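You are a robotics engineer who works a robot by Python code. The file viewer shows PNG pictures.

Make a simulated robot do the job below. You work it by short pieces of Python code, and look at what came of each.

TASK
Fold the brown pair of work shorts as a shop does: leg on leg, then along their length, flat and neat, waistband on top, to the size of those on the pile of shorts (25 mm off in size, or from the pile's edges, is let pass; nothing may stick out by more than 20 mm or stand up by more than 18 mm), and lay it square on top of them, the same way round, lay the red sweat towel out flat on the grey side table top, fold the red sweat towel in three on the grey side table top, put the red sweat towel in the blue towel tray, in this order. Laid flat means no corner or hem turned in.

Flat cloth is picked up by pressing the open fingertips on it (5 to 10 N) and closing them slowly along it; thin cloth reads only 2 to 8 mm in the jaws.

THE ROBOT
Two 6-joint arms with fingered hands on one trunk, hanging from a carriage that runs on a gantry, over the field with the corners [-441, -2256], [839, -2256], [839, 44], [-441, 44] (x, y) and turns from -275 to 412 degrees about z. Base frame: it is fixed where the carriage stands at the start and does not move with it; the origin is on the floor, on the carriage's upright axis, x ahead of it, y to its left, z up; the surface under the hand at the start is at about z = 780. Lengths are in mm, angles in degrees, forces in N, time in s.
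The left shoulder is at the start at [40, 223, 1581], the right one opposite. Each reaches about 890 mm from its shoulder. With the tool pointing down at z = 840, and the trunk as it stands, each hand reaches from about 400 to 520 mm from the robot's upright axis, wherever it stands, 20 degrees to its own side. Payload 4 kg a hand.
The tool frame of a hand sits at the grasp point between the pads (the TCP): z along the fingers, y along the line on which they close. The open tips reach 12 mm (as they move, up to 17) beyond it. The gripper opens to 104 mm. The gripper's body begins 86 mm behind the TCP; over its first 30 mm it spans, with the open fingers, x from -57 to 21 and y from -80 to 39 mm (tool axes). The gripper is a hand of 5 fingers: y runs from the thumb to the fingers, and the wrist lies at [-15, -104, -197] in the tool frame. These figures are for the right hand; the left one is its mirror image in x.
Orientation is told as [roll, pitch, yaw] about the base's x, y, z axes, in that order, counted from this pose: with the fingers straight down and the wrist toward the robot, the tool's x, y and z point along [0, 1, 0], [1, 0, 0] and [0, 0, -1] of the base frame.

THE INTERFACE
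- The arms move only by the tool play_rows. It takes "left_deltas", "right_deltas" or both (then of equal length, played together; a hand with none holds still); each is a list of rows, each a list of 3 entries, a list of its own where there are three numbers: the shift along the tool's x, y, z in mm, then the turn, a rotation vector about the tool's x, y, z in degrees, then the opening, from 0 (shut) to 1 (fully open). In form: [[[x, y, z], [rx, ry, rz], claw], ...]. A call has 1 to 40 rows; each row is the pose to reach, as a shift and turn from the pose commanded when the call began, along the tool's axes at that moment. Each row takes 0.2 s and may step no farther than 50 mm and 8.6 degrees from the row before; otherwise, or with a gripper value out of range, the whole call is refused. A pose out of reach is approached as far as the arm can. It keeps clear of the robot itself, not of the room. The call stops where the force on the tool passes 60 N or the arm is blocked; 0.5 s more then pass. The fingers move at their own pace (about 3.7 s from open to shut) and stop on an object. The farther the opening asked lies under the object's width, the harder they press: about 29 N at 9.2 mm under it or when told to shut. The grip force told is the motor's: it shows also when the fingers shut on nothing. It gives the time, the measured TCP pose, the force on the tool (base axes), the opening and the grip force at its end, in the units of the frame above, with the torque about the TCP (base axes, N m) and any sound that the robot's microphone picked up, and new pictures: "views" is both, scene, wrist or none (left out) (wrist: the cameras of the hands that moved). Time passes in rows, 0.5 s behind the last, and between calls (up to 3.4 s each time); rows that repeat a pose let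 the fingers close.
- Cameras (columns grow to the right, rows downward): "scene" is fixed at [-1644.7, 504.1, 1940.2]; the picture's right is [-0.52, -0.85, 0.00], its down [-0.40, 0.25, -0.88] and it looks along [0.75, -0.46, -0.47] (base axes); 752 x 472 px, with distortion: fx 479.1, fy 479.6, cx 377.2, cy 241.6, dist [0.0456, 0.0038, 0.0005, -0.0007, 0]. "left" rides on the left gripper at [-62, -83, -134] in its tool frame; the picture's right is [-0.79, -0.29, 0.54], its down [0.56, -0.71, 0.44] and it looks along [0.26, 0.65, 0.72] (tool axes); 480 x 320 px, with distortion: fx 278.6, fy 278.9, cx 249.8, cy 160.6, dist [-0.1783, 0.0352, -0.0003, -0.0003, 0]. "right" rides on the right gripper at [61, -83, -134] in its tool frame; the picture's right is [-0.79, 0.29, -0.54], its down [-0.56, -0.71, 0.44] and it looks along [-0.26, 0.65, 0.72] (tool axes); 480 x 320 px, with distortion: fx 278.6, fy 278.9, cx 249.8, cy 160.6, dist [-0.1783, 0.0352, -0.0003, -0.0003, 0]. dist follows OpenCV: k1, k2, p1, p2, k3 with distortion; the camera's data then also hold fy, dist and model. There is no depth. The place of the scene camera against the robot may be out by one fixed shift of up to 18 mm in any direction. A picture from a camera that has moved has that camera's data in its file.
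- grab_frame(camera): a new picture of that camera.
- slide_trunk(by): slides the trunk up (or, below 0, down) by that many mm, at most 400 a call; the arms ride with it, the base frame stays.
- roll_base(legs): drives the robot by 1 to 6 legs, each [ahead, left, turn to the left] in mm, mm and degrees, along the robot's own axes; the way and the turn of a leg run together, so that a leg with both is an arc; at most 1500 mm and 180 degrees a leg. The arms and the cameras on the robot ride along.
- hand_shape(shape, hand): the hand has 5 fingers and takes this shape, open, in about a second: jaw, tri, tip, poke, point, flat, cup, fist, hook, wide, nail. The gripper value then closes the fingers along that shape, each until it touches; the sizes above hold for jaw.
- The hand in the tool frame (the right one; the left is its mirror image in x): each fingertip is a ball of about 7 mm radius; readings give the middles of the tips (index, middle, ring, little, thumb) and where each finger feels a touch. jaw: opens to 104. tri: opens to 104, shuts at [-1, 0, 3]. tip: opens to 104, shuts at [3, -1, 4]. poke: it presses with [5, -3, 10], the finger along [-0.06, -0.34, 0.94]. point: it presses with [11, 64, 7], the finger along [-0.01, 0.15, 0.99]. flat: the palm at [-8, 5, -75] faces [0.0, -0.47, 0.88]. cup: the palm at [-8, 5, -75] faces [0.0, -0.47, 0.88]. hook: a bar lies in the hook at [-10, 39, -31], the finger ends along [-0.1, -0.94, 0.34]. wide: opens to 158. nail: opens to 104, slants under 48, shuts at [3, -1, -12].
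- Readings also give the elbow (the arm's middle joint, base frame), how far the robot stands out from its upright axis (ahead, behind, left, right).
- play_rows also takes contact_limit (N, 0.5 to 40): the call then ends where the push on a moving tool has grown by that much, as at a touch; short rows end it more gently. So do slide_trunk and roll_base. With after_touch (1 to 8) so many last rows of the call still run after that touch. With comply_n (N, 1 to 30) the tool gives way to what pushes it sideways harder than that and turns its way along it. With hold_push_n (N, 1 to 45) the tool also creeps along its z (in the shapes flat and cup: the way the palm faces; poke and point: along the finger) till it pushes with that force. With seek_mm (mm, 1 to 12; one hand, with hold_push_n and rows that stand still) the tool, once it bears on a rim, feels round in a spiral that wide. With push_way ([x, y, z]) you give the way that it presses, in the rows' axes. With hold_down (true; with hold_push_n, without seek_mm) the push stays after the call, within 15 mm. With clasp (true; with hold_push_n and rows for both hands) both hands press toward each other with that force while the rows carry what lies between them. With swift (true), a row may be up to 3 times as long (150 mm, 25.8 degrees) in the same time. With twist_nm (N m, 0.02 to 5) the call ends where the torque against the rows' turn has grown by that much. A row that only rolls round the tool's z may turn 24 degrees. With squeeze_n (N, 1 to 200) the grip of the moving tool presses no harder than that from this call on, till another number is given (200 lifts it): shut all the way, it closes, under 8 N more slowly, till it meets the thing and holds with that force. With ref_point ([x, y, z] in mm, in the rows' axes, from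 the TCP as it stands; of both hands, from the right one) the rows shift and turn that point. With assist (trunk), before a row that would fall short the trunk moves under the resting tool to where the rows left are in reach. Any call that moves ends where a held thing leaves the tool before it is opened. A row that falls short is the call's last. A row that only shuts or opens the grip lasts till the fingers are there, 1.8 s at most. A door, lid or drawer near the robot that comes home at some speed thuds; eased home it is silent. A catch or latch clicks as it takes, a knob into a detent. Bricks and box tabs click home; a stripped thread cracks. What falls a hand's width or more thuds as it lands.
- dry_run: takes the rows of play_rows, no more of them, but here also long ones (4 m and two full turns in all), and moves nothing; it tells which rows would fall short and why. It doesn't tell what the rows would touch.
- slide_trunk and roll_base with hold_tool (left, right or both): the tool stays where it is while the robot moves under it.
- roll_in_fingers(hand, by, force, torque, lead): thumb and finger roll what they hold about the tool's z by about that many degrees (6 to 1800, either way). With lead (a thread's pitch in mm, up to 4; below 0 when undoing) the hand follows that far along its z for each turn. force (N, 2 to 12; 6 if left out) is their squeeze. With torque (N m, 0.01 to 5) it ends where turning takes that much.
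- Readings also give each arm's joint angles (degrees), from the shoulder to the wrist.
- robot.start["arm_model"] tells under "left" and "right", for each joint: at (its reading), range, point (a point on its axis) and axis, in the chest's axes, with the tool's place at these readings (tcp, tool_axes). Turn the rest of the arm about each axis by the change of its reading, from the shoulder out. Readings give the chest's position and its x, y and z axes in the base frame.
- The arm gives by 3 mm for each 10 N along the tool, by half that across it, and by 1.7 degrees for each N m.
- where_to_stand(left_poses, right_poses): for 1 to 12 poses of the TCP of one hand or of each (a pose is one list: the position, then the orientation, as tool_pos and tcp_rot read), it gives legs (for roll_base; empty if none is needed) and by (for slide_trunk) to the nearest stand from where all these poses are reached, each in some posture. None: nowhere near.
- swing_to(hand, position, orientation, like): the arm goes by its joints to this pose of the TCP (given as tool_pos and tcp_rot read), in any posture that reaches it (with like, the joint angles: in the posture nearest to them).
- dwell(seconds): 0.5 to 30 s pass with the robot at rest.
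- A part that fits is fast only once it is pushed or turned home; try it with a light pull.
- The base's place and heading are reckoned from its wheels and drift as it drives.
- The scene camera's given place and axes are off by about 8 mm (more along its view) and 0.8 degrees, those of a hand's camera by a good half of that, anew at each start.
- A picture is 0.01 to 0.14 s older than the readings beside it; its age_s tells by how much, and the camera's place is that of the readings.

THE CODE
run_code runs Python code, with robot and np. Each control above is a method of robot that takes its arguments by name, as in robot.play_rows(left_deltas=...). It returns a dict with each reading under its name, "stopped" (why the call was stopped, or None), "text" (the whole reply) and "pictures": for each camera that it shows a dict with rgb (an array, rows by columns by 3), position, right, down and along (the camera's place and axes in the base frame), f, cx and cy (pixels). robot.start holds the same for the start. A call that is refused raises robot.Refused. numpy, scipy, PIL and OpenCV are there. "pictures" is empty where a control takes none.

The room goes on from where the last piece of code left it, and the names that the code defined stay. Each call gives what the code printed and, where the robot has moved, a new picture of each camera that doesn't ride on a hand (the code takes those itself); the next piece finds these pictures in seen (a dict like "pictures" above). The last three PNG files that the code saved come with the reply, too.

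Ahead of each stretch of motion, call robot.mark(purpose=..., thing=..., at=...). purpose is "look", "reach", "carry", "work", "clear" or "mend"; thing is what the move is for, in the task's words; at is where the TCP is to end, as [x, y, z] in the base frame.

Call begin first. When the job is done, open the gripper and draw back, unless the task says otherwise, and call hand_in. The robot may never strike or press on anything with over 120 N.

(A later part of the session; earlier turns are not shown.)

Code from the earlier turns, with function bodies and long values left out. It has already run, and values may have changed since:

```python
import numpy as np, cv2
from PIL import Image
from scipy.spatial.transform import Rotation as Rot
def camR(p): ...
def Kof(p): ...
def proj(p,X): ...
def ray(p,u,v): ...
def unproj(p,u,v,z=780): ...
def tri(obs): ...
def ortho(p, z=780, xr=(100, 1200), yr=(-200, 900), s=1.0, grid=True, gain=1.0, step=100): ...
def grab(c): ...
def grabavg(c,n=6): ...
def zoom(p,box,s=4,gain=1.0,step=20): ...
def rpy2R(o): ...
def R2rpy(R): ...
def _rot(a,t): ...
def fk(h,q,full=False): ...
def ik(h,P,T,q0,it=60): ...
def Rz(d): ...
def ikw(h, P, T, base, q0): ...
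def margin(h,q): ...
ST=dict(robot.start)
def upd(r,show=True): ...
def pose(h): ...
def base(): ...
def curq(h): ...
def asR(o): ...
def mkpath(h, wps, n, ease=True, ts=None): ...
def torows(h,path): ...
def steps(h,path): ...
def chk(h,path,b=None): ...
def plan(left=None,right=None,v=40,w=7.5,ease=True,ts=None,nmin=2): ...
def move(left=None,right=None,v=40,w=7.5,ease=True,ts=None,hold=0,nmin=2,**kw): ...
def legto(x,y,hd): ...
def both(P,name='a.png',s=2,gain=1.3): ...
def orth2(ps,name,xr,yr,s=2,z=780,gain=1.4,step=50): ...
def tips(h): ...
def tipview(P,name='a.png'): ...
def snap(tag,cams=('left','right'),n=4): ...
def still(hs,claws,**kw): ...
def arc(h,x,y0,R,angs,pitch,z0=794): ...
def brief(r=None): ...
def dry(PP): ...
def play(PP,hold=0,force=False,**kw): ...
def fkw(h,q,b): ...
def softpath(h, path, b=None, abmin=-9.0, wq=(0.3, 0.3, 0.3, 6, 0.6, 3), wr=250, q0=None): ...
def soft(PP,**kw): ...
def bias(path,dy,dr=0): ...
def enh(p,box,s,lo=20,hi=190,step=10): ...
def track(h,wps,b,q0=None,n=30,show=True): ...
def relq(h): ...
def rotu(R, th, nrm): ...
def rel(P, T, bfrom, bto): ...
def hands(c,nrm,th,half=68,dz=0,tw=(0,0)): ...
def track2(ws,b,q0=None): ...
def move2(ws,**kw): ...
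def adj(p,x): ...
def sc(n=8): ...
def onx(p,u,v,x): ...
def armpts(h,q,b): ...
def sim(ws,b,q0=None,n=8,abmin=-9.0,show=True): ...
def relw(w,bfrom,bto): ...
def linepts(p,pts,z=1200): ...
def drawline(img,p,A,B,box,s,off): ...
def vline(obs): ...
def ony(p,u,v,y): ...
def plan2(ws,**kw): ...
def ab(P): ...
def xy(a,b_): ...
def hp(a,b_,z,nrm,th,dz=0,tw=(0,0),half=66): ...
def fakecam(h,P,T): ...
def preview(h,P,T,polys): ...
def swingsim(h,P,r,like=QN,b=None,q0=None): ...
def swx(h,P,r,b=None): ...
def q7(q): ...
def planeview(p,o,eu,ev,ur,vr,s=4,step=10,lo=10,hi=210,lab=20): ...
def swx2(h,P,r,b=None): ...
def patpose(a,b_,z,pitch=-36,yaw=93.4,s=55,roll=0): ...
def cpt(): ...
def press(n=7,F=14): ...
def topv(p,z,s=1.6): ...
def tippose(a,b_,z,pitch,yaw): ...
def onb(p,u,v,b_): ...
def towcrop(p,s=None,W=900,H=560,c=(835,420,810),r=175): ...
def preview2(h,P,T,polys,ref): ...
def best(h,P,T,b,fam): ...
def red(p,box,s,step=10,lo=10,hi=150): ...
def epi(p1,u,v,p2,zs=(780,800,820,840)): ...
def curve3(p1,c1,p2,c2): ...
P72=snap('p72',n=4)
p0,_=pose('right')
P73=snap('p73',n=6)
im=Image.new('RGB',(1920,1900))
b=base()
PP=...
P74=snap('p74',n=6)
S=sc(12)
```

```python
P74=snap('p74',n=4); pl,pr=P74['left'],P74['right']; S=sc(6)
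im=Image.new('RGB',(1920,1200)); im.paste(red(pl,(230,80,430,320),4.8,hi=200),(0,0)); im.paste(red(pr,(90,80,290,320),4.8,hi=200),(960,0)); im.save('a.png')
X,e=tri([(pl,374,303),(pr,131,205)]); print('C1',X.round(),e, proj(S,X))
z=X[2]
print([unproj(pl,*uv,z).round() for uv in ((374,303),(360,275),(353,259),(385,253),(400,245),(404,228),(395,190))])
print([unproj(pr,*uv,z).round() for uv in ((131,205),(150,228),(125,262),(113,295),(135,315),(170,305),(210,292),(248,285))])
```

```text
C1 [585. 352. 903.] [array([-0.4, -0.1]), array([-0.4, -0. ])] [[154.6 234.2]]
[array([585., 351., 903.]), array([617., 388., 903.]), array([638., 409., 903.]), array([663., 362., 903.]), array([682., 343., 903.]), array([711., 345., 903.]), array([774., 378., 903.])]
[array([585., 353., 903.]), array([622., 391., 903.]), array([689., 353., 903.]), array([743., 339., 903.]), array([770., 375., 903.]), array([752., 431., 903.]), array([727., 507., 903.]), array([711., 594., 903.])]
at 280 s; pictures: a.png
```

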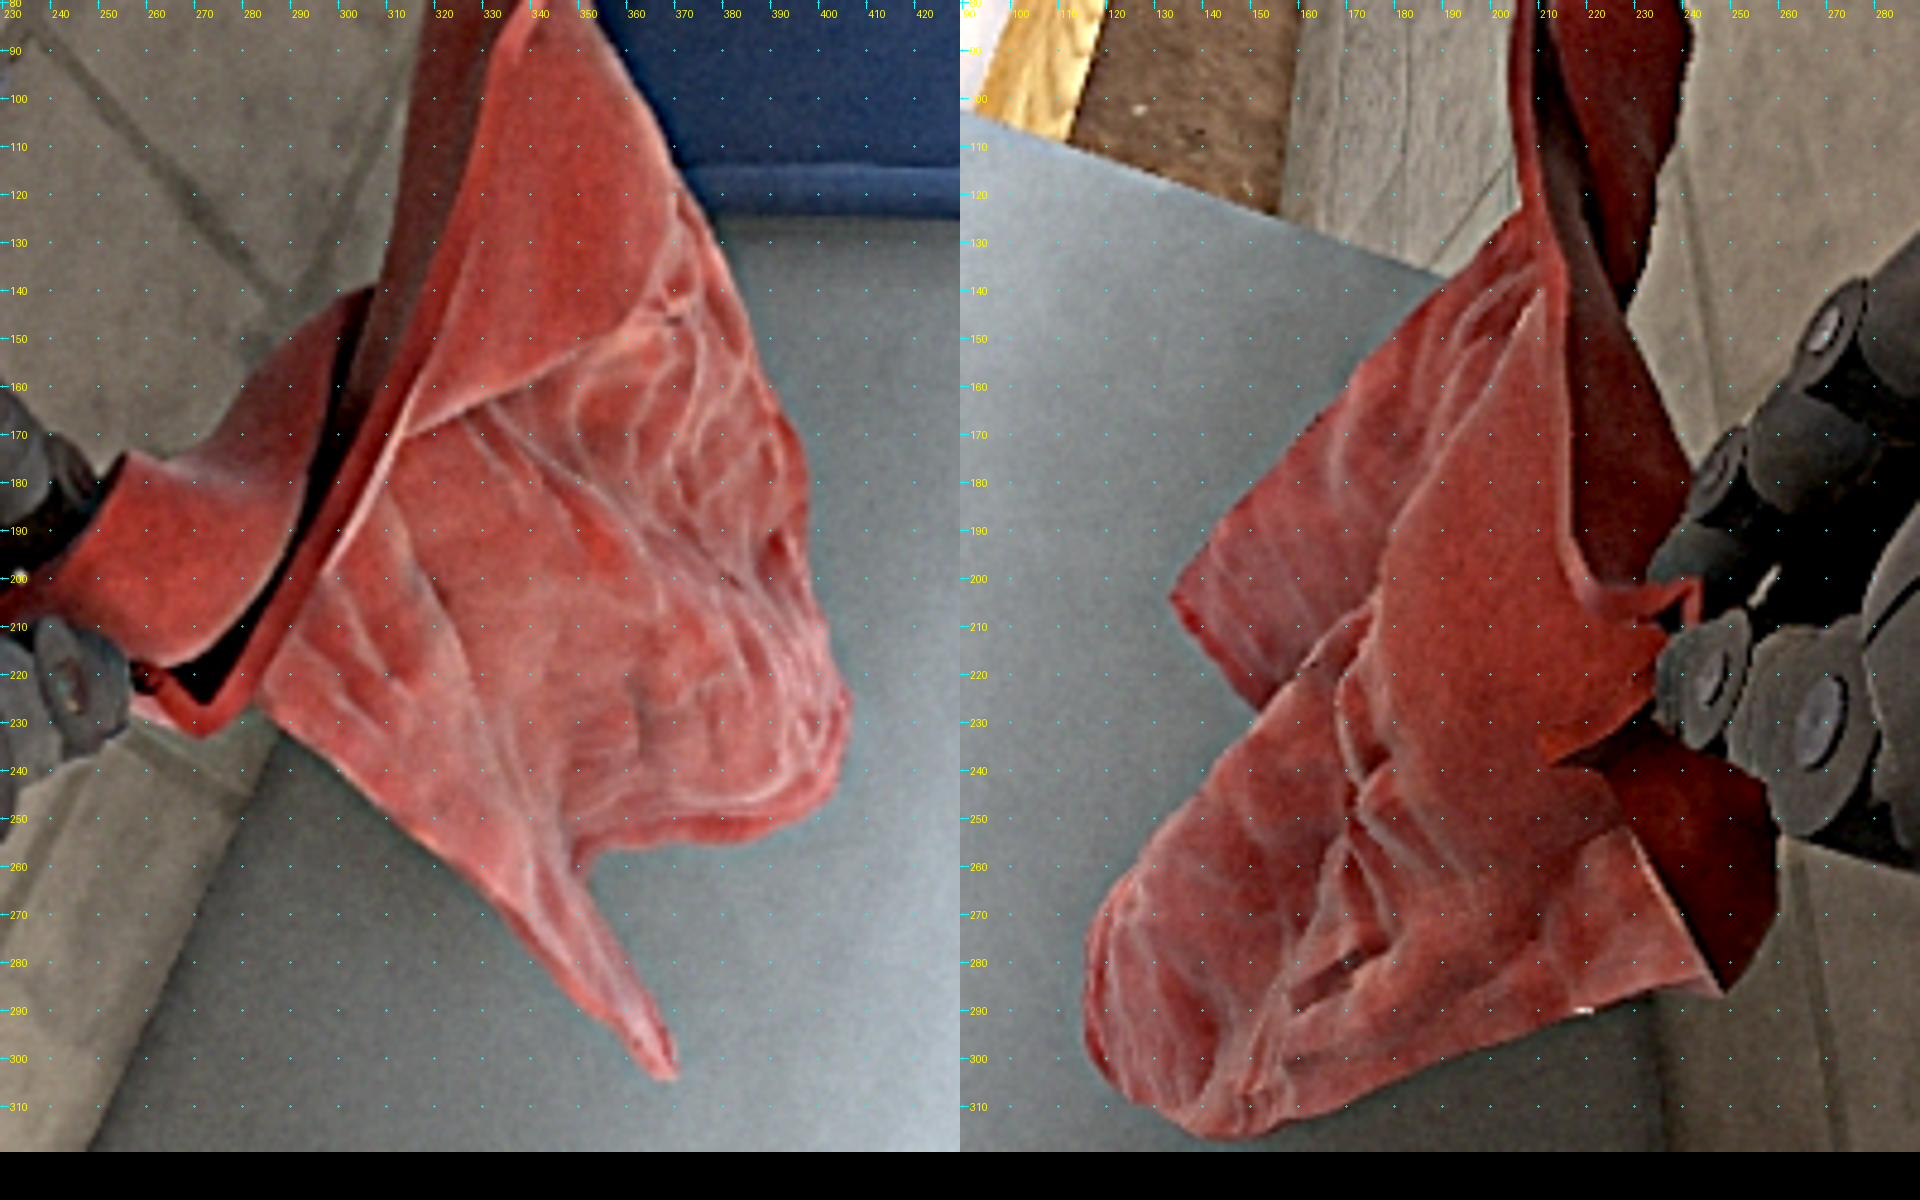

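```python
robot.mark(purpose='carry',thing='red sweat towel',at=[675,480,1135])
r=upd(robot.roll_base(legs=[legto(585,-105,90)]))
r=upd(robot.slide_trunk(by=-100))
b=base(); xc=b[0]
for h,sg,yw in(('left',-1,48),('right',1,158)):
    track(h,[((xc+sg*90,490,1138),(0,-8,yw)),((xc+sg*90,300,1010),(0,-5,yw)),((xc+sg*90,65,805),(0,0,yw))],b)
```

```text
t 281.1 stopped None base [588.6, -102.6, 90.2] chest [586.3, -103.9, 1611.2]
  left [496.0, 311.8, 1240.0] [0.1, -7.9, 48.0] F [0.9, 0.6, 0.1] w 1.2 g 29.1 q [-1.1, 5.6, 0.0, 121.3, -147.2, 83.0, 146.9]
  right [676.8, 310.3, 1240.0] [0.1, -10.1, 157.7] F [-1.3, 0.2, -0.8] w 2.8 g 29.6 q [5.6, 10.0, 0.0, 109.4, -127.9, 89.6, 125.3]
t 282.9 stopped None base [588.3, -102.7, 90.2] chest [586.1, -104.1, 1511.4]
  left [495.9, 311.6, 1140.4] [0.1, -7.9, 48.0] F [1.0, 0.6, 0.1] w 1.2 g 28.9 q [-1.1, 5.6, 0.0, 121.4, -147.2, 83.0, 146.9]
  right [676.4, 310.4, 1140.8] [0.0, -10.1, 157.7] F [-1.1, 0.0, -0.7] w 2.8 g 28.9 q [5.7, 9.9, 0.0, 109.4, -128.0, 89.7, 125.3]
left [ 496.1  490.  1138. ] [ 0. -8. 48.] q [  25.7    2.6   83.8 -147.9   75.2  138.8] err 0.1 min|q5| 75 minab 3 dq 2
left [ 496.1  300.  1010. ] [ 0. -5. 48.] q [  -8.7    2.4  104.3 -148.2   64.8  133.1] err 0.1 min|q5| 65 minab 2 dq 1
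left [496.1  65.  805. ] [ 0.  0. 48.] q [ -34.1   -2.8   77.5 -122.4   27.    86.8] err 0.2 min|q5| 27 minab -3 dq 3
right [ 676.1  490.  1138. ] [  0.  -8. 158.] q [  34.     5.    67.7 -134.    84.6  112.7] err 0.1 min|q5| 85 minab 5 dq 2
right [ 676.1  300.  1010. ] [  0.  -5. 158.] q [  -0.9    5.7   94.6 -135.1   77.9  109.6] err 0.1 min|q5| 78 minab 5 dq 1
right [676.1  65.  805. ] [  0.   0. 158.] q [ -28.7    1.1   76.7 -127.1   45.5   75.2] err 0.2 min|q5| 45 minab 1 dq 2
at 283 s; pictures: scene
```

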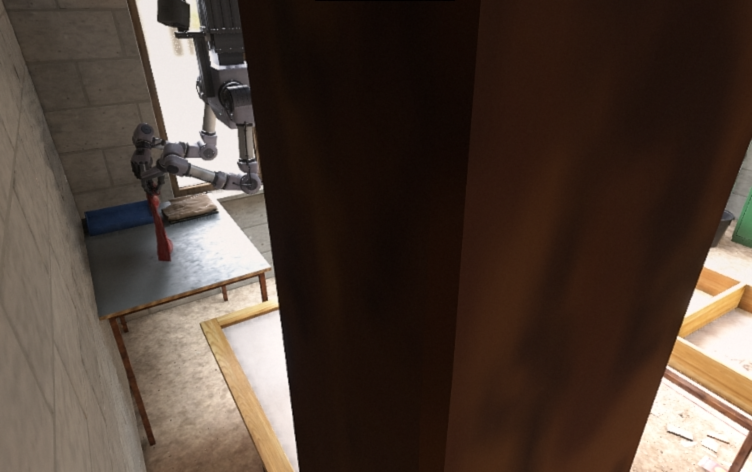

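```python
xc=586
def two(y,z,pl_=0,pr_=0,hw=90,yl=48,yr=158,c=0,x=None):
    x=xc if x is None else x
    return ((x-hw,y,z),(0,pl_,yl),c),((x+hw,y,z),(0,pr_,yr),c)
def mv2(ws,**kw):
    PP=plan(left=[w[0] for w in ws],right=[w[1] for w in ws],**{k:v for k,v in kw.items() if k in('v','w','ease','ts','nmin')}); print('rows',len(PP['left']))
    return play(PP,**{k:v for k,v in kw.items() if k not in('v','w','ease','ts','nmin')})
robot.mark(purpose='work',thing='red sweat towel',at=[676,85,822])
r=mv2([two(490,1138,-8,-10)],v=30,nmin=10)
r=mv2([two(430,1105,-8,-9),two(290,1005,-5,-6),two(140,870,-2,-2),two(85,822)],v=32)
P75=snap('p75',n=6); both(P75,'b.png',gain=1.6)
S=sc(12); enh(S,(90,190,270,310),7,10,220).save('a.png')
```

```text
rows 10
t 285.6 stopped None base [588.3, -102.8, 90.2] chest [586.1, -104.1, 1511.4]
  left [496.0, 490.4, 1138.2] [0.1, -7.9, 48.0] F [0.9, 0.3, 0.3] w 1.2 g 28.9 q [25.7, 2.7, 0.0, 83.9, -148.0, 75.3, 138.9]
  right [675.8, 489.5, 1137.0] [0.2, -10.0, 157.7] F [-1.0, 0.0, -0.5] w 2.8 g 28.9 q [33.3, 5.4, 0.0, 67.5, -131.7, 83.2, 112.0]
rows 22
t 290.7 stopped None base [588.3, -102.7, 90.2] chest [586.2, -103.9, 1511.4]
  left [496.5, 84.8, 820.9] [0.1, -0.1, 47.9] F [0.8, 0.9, 0.5] w 1.2 g 29.5 q [-33.3, -2.0, 0.0, 81.9, -129.0, 30.1, 95.3]
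  right [679.1, 86.1, 821.1] [-0.2, -0.1, 158.2] F [-1.8, 0.1, -0.8] w 2.8 g 28.8 q [-27.5, 1.9, 0.0, 80.2, -129.6, 48.6, 79.6]
at 291 s; pictures: scene, b.png, a.png
```

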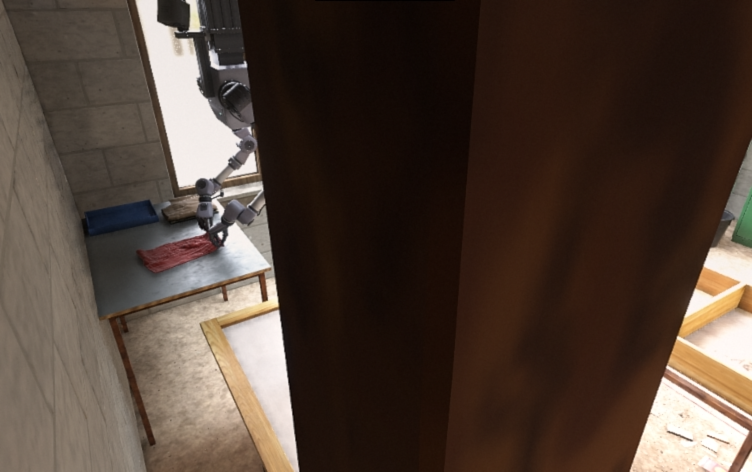

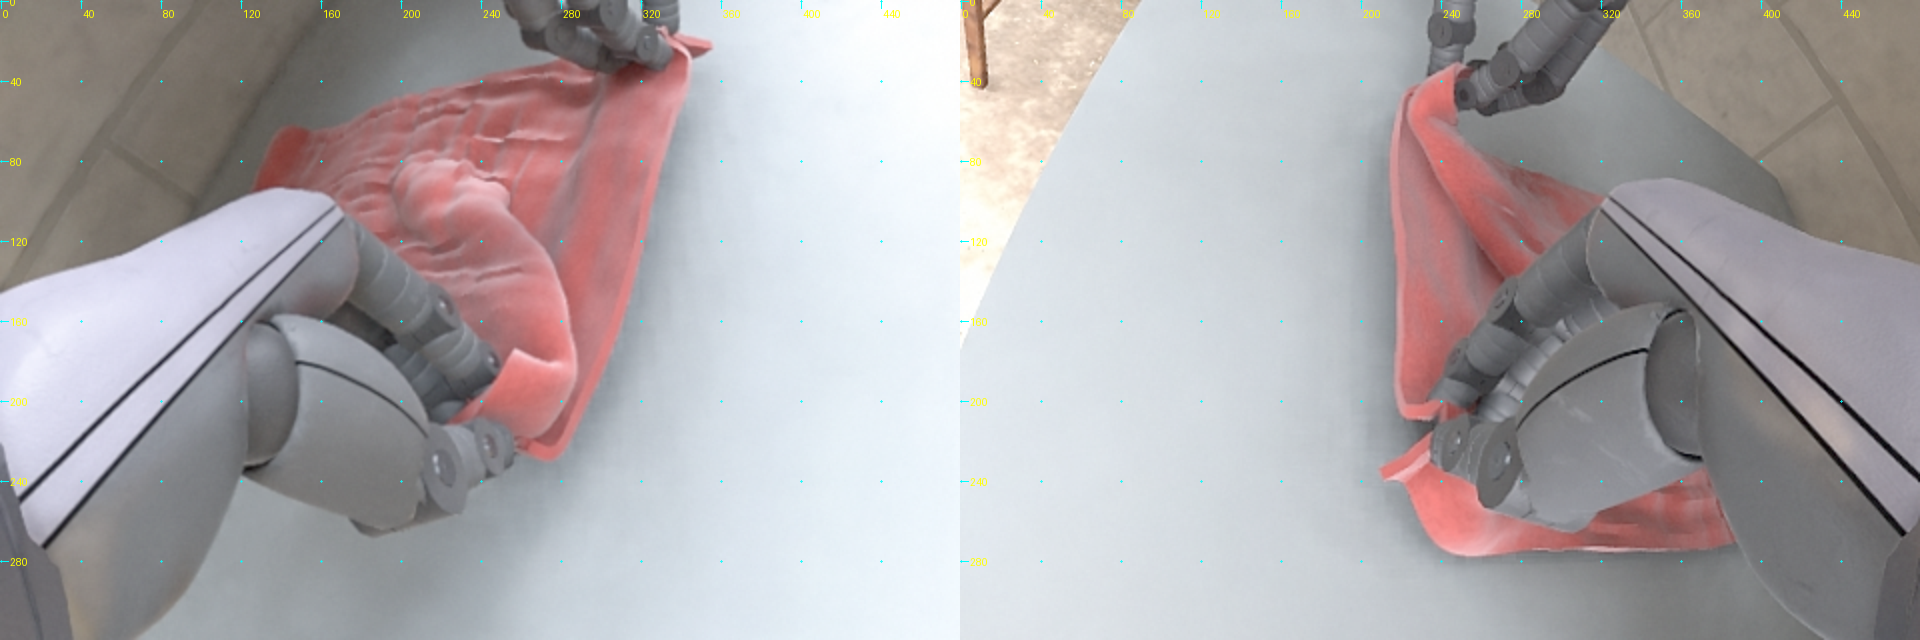

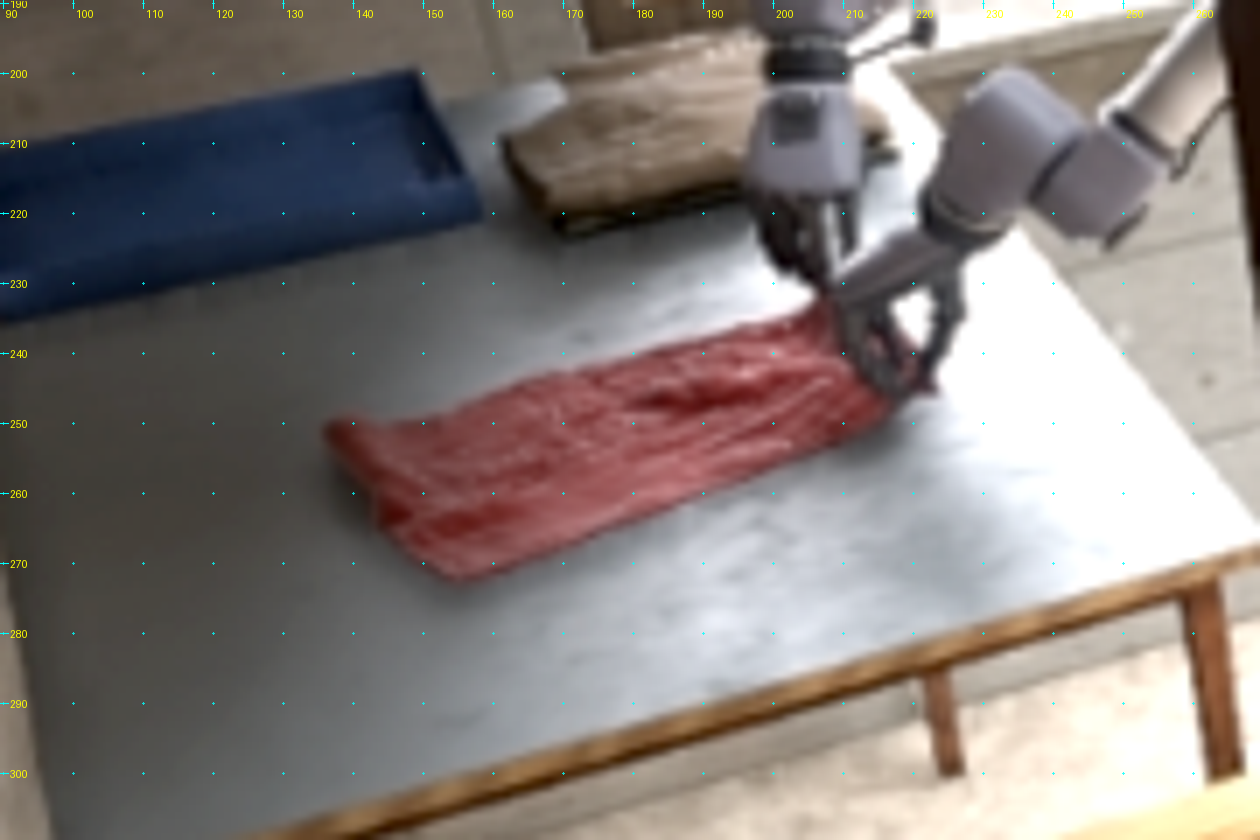

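```python
robot.mark(purpose='clear',thing='red sweat towel',at=[720,90,930])
r=mv2([two(68,806,hw=91,x=587)],v=12)
r=still(['left','right'],[0.15,0.3,0.45,0.45])
r=mv2([two(62,850,hw=100,c=0.45),two(90,930,-5,-5,hw=135,yl=55,yr=128,c=0.4)],v=25,w=6)
P76=snap('p76',n=8); both(P76,'b.png',gain=1.2)
S=sc(12); enh(S,(90,190,270,310),7,10,220).save('a.png')
```

```text
rows 2
t 291.5 stopped None base [588.3, -102.7, 90.2] chest [586.2, -104.1, 1511.4]
  left [496.1, 67.5, 806.2] [0.1, -0.1, 47.9] F [0.6, 0.8, 0.4] w 1.2 g 29.2 q [-34.0, -2.7, 0.0, 77.8, -122.7, 27.2, 87.3]
  right [677.8, 67.3, 806.3] [-0.1, 0.3, 158.2] F [-1.4, -0.3, -0.3] w 2.8 g 28.8 q [-28.5, 1.3, 0.0, 77.2, -127.9, 46.0, 75.9]
t 293.9 stopped None base [588.3, -102.7, 90.2] chest [586.1, -104.0, 1511.4]
  left [496.0, 67.9, 806.5] [0.1, -0.1, 47.8] F [0.0, 0.5, 0.4] w 44.4 g 0.2 q [-33.9, -2.6, 0.0, 77.9, -122.9, 27.3, 87.6]
  right [678.0, 67.5, 806.4] [-0.1, 0.4, 158.3] F [-0.7, -0.3, -0.4] w 45.6 g 0.1 q [-28.5, 1.3, 0.0, 77.2, -128.0, 46.0, 76.0]
rows 9
t 296.1 stopped None base [588.3, -102.7, 90.2] chest [586.1, -104.0, 1511.4]
  left [450.7, 90.7, 930.0] [-0.2, -4.8, 55.0] F [-0.2, 0.8, 0.3] w 42.4 g 0.1 q [-43.8, 8.8, 0.0, 107.7, -132.5, 33.4, 119.7]
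  right [721.2, 90.7, 930.0] [0.3, -5.4, 127.8] F [-0.7, -0.4, -0.4] w 42.8 g 0.0 q [-43.5, 9.4, 0.0, 106.8, -128.9, 34.3, 115.0]
at 296 s; pictures: scene, b.png, a.png
```

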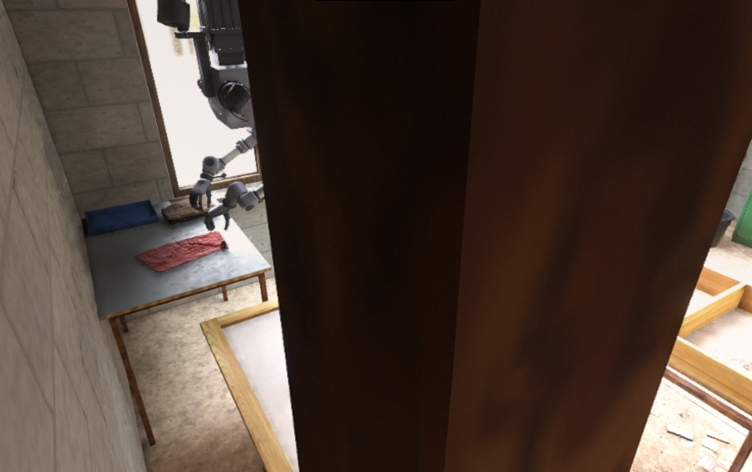

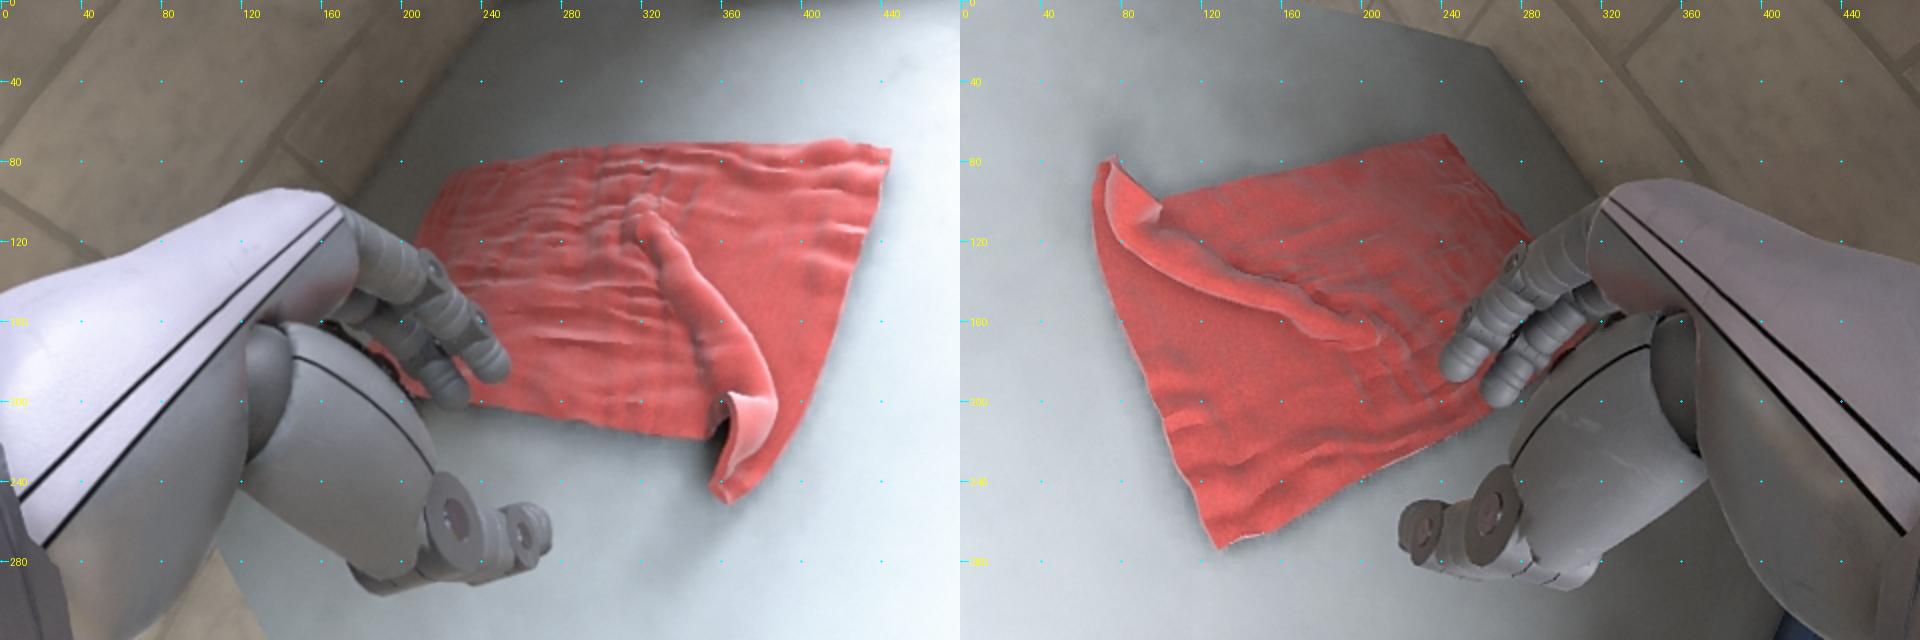

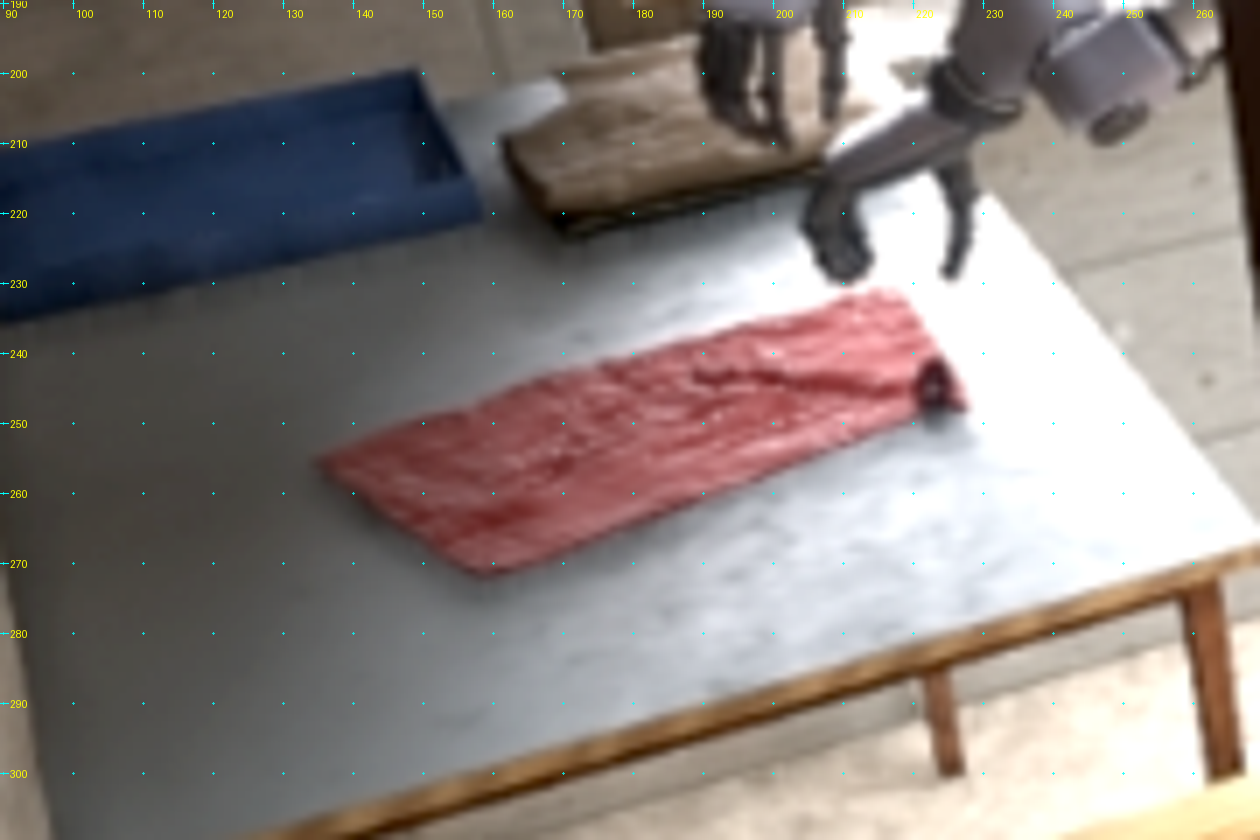

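```python
pl,pr=P76['left'],P76['right']
orth2([pl,pr],'a.png',(420,760),(0,460),s=2,z=783,gain=1.2,step=50)
for nm,l,r_ in [('C3',(445,74),(130,274)),('C4',(362,251),(67,81)),('crest',(364,196),(100,105)),('ridge end',(322,106),(207,168))]:
    X,e=tri([(pl,*l),(pr,*r_)]); print(nm,X.round(),e)
im=Image.new('RGB',(1920,1000)); im.paste(red(pl,(320,160,416,260),10,hi=250),(0,0)); im.paste(red(pr,(50,65,146,165),10,hi=250),(960,0)); im.save('b.png')
```

```text
C3 [712.  59. 783.] [array([0.5, 0.1]), array([ 0.5, -0.2])]
C4 [482.  65. 789.] [array([1.9, 0.9]), array([ 1.6, -0.5])]
crest [531.  87. 800.] [array([-1. , -0.4]), array([-0.9,  0.3])]
ridge end [633. 192. 794.] [array([1.2, 0.6]), array([ 1.3, -0.7])]
at 296 s; pictures: a.png, b.png
```

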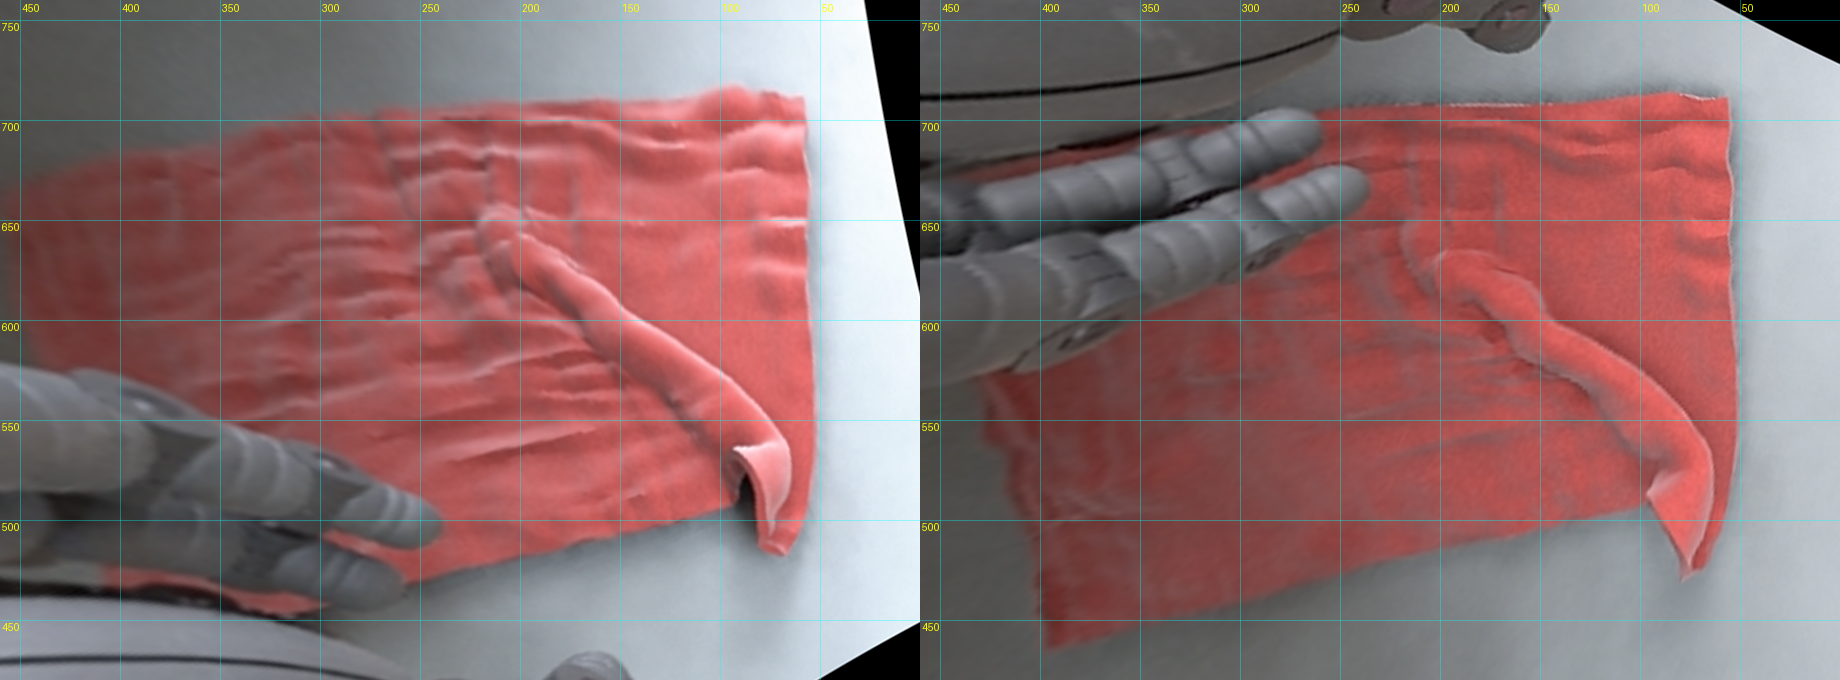

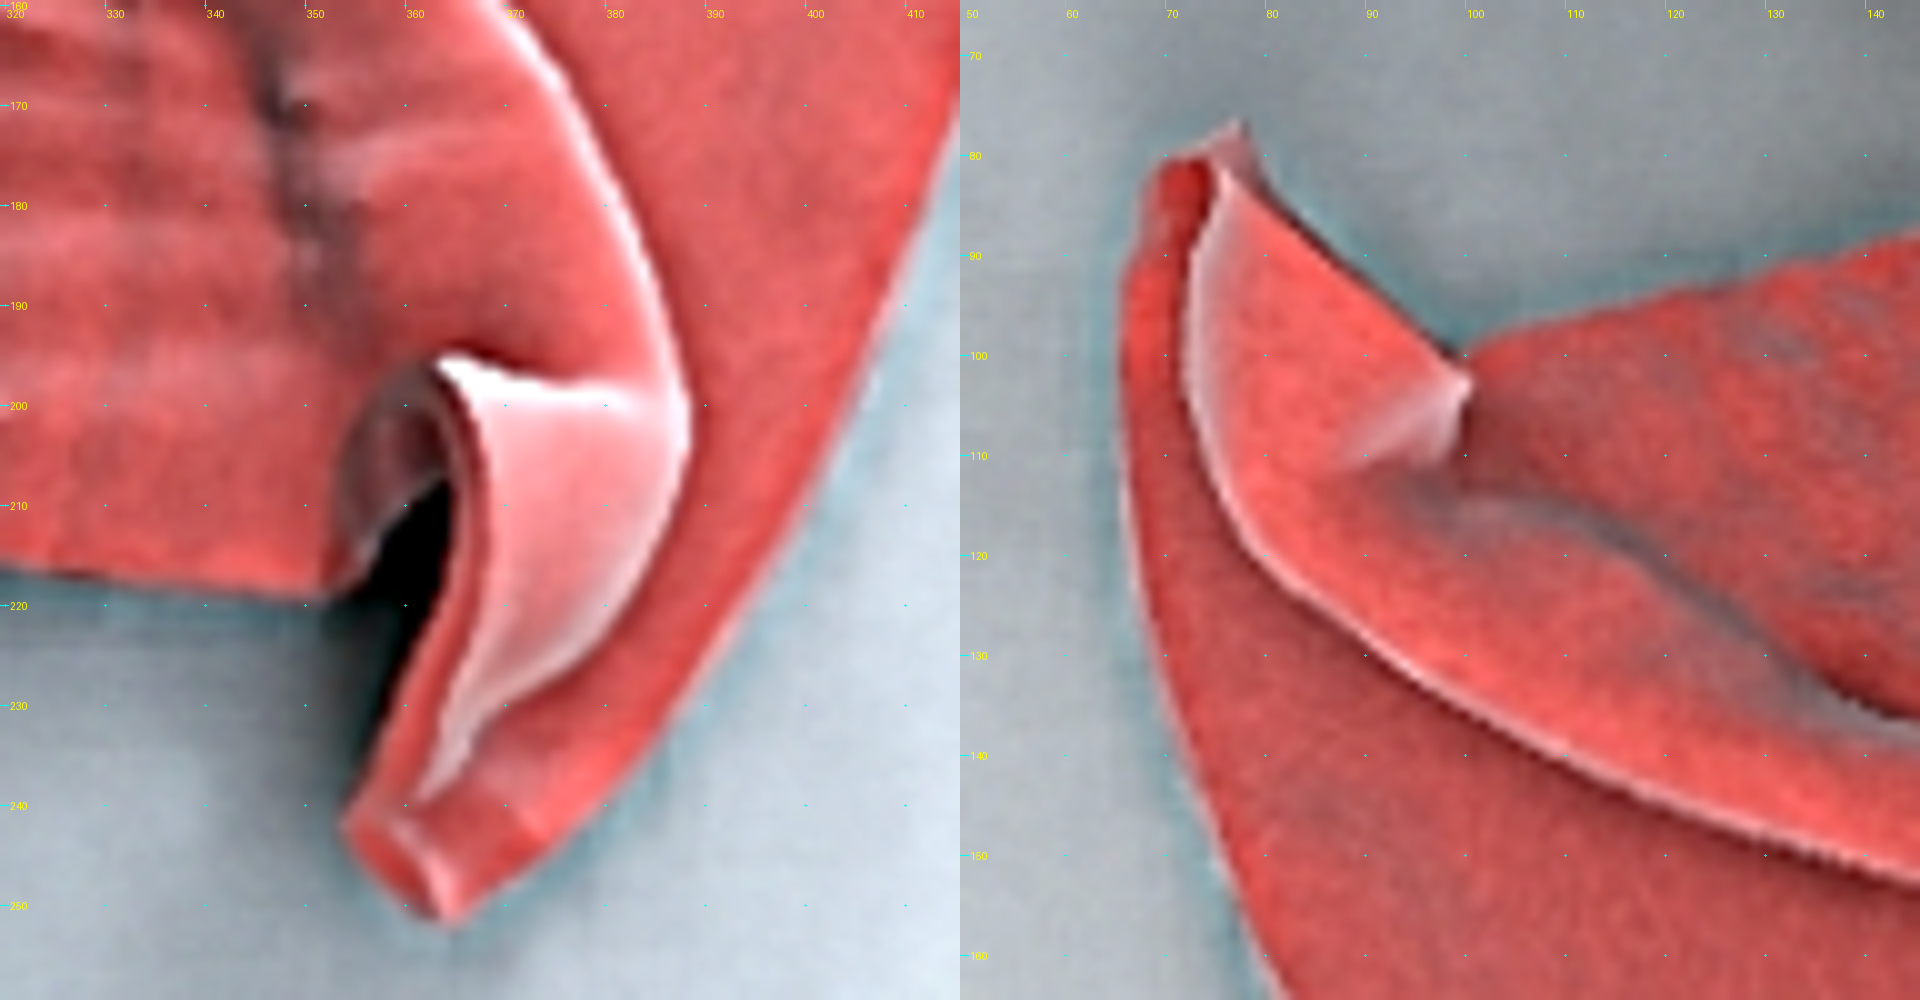

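```python
B=(676,-111,103,1465)
def rolled(yaw,h,deg=8,pit=0): return rpy2R((0,pit,yaw))@Rot.from_rotvec([0,-deg if h=='right' else deg,0],degrees=True).as_matrix()
print((np.array(ST['left_fingertips'])@rolled(15,'left').T)[:,2].round(1))
track('left',[((560,64,850),rolled(15,'left')),((560,64,794),rolled(15,'left')),((603,37,794),rolled(30,'left'))],B)
track('right',[((602,252,850),(0,0,163)),((602,252,794),(0,0,163))],B)
```

```text
[-5.4 -2.1  3.9 18.4 -2.9]
left [560.  64. 850.] [ 8.  0. 15.] q [ -30.7    0.3   98.6 -138.5   65.1   72.3] err 0.1 min|q5| 34 minab 0 dq 2
left [560.  64. 794.] [ 8.  0. 15.] q [ -26.8   -0.2   84.6 -135.2   57.8   64.4] err 0.0 min|q5| 58 minab -0 dq 0
left [603.  37. 794.] [ 8.  0. 30.] q [ -35.6   -7.2   86.9 -136.6   44.1   69.1] err 0.0 min|q5| 44 minab -7 dq 0
right [602. 252. 850.] [  0.   0. 163.] q [  -6.2   -8.8   80.4 -152.2   58.7  106.2] err 0.1 min|q5| 36 minab -9 dq 2
right [602. 252. 794.] [  0.   0. 163.] q [  -2.5   -7.8   64.8 -146.7   48.3   98.9] err 0.0 min|q5| 48 minab -9 dq 1
at 296 s; pictures: none, as the robot has not moved
```

```python
robot.mark(purpose='reach',thing='red sweat towel',at=[560,64,796])
r=upd(robot.roll_base(legs=[legto(672,-111,103)]))
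r=upd(robot.slide_trunk(by=-46))
P77=snap('p77',n=6)
PP=plan(left=[((556,58,845),rolled(15,'left'),0.05),((560,64,797),rolled(15,'left'),0.05)],right=[((625,240,850),(0,0,163),0.75),((612,255,797),(0,0,163),0.75)],v=28,w=6,ts=[3,4.3]); print(len(PP['left']),dry(PP))
orth2([P77['left'],P77['right']],'a.png',(420,760),(0,460),s=2,z=783,gain=1.2,step=50)
```

```text
t 297.6 stopped None base [671.9, -110.9, 102.9] chest [672.2, -110.9, 1511.4]
  left [496.8, 48.3, 929.7] [-0.2, -4.8, 68.0] F [-0.5, 0.4, 0.5] w 42.4 g 0.1 q [-43.8, 8.8, 0.0, 107.6, -132.5, 33.3, 119.6]
  right [760.2, 109.0, 929.8] [0.2, -5.4, 140.9] F [-0.2, -0.3, -0.3] w 42.8 g 0.1 q [-43.5, 9.4, 0.0, 106.8, -128.9, 34.3, 114.9]
t 298.8 stopped None base [672.2, -110.9, 103.0] chest [672.3, -110.9, 1466.0]
  left [496.9, 48.6, 883.7] [-0.3, -4.8, 68.0] F [-0.5, 0.5, 0.3] w 42.4 g 0.0 q [-43.8, 8.7, 0.0, 107.5, -132.4, 33.3, 119.4]
  right [760.2, 109.2, 883.9] [0.2, -5.4, 140.9] F [-0.8, -0.3, -0.4] w 42.8 g 0.1 q [-43.4, 9.4, 0.0, 106.7, -128.8, 34.2, 114.7]
18 []
at 299 s; pictures: scene, a.png
```

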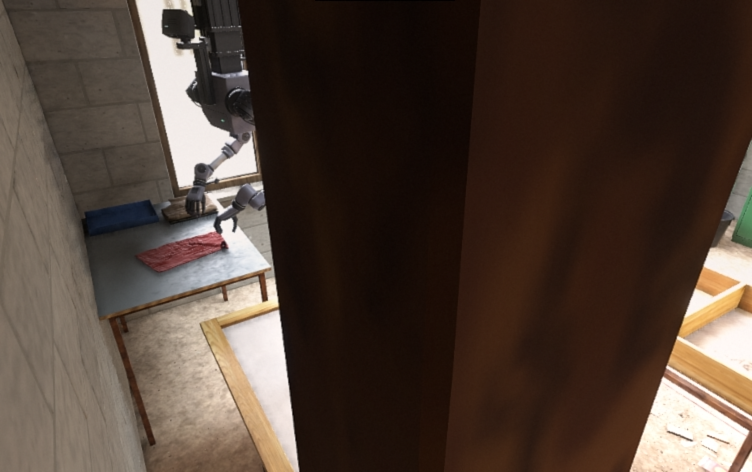

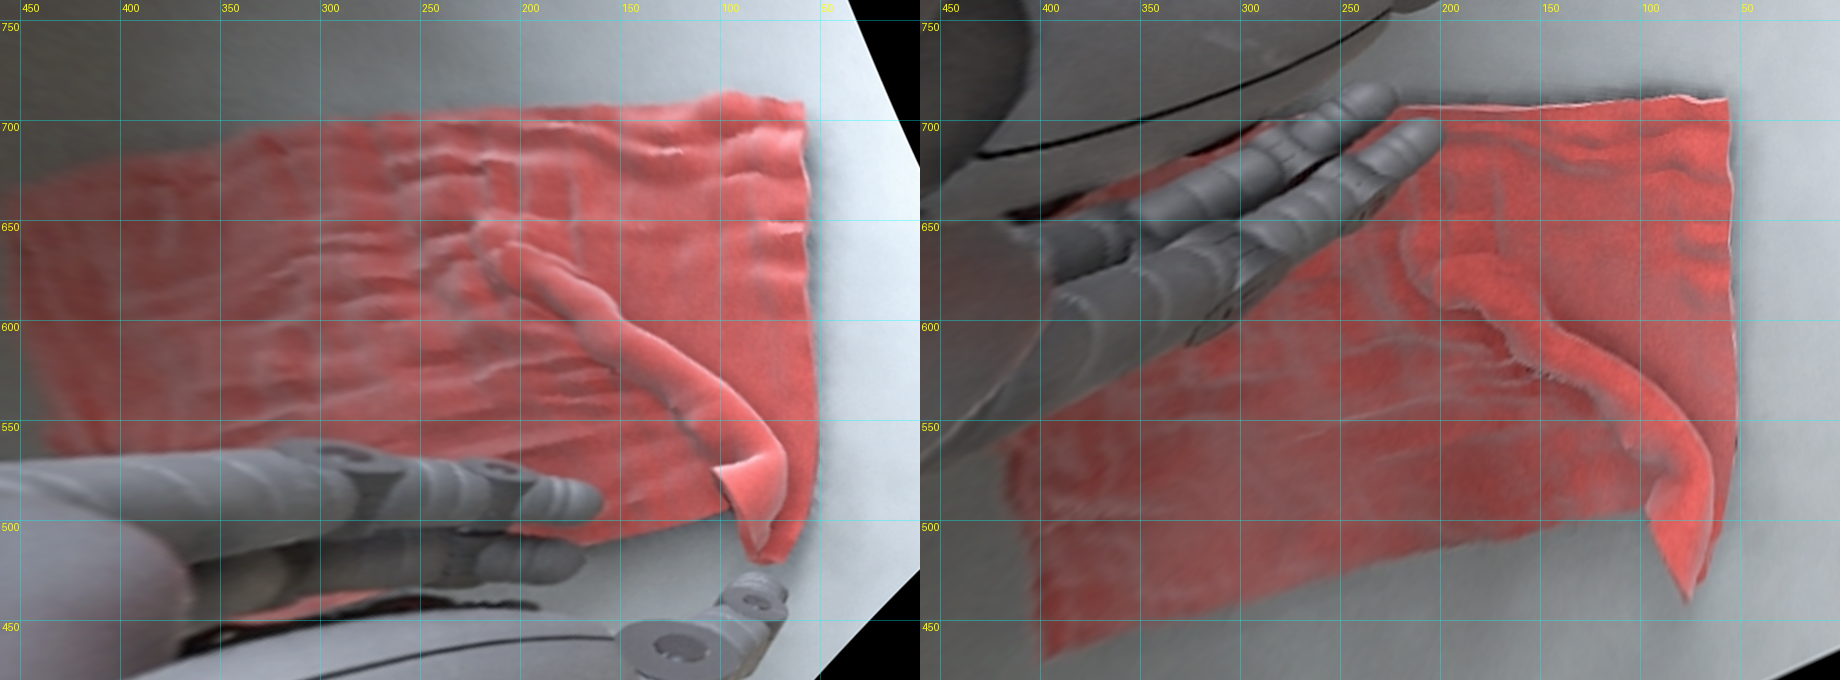

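```python
r=play(PP)
robot.mark(purpose='work',thing='red sweat towel',at=[603,35,794])
pL,RL=pose('left'); pR,RR=pose('right')
n=8; path=[(pL,RL,0.05)]*2+[(pL+np.array([43,-29,0])*u,Rz(15*u)@RL,0.05) for u in (0.5-0.5*np.cos(np.pi*np.arange(1,n+1)/n))]
PP={'left':path,'right':[(pR,RR,0.75)]*len(path)}
r=play(PP,hold_push_n=4)
P78=snap('p78',n=6); both(P78,'b.png',gain=1.2)
S=sc(12); enh(S,(90,190,270,310),7,10,220).save('a.png')
```

```text
t 302.8 stopped None base [672.2, -110.9, 103.0] chest [672.3, -111.0, 1466.0]
  left [560.1, 63.7, 797.7] [8.1, 0.2, 15.4] F [-0.3, 0.4, 1.3] w 5.2 g 0.0 q [-27.3, -0.8, 0.0, 85.6, -136.2, 57.8, 65.1]
  right [611.7, 255.0, 797.4] [0.2, 0.0, 162.9] F [-0.2, -0.7, -0.1] w 79.2 g 0.1 q [-2.9, -6.2, 0.0, 66.1, -145.2, 49.5, 99.1]
t 305.1 stopped None base [672.2, -111.0, 103.0] chest [672.3, -110.9, 1466.1]
  left [602.7, 35.8, 794.5] [8.2, 0.0, 30.2] F [-2.4, 1.2, 6.2] w 6.4 g 0.1 q [-36.0, -7.8, 0.0, 86.7, -136.7, 43.5, 68.6]
  right [611.6, 255.4, 794.2] [0.1, -0.2, 162.9] F [0.5, -1.6, 5.3] w 78.4 g 0.1 q [-2.7, -6.1, 0.0, 65.1, -144.5, 48.8, 98.3]
at 305 s; pictures: scene, b.png, a.png
```

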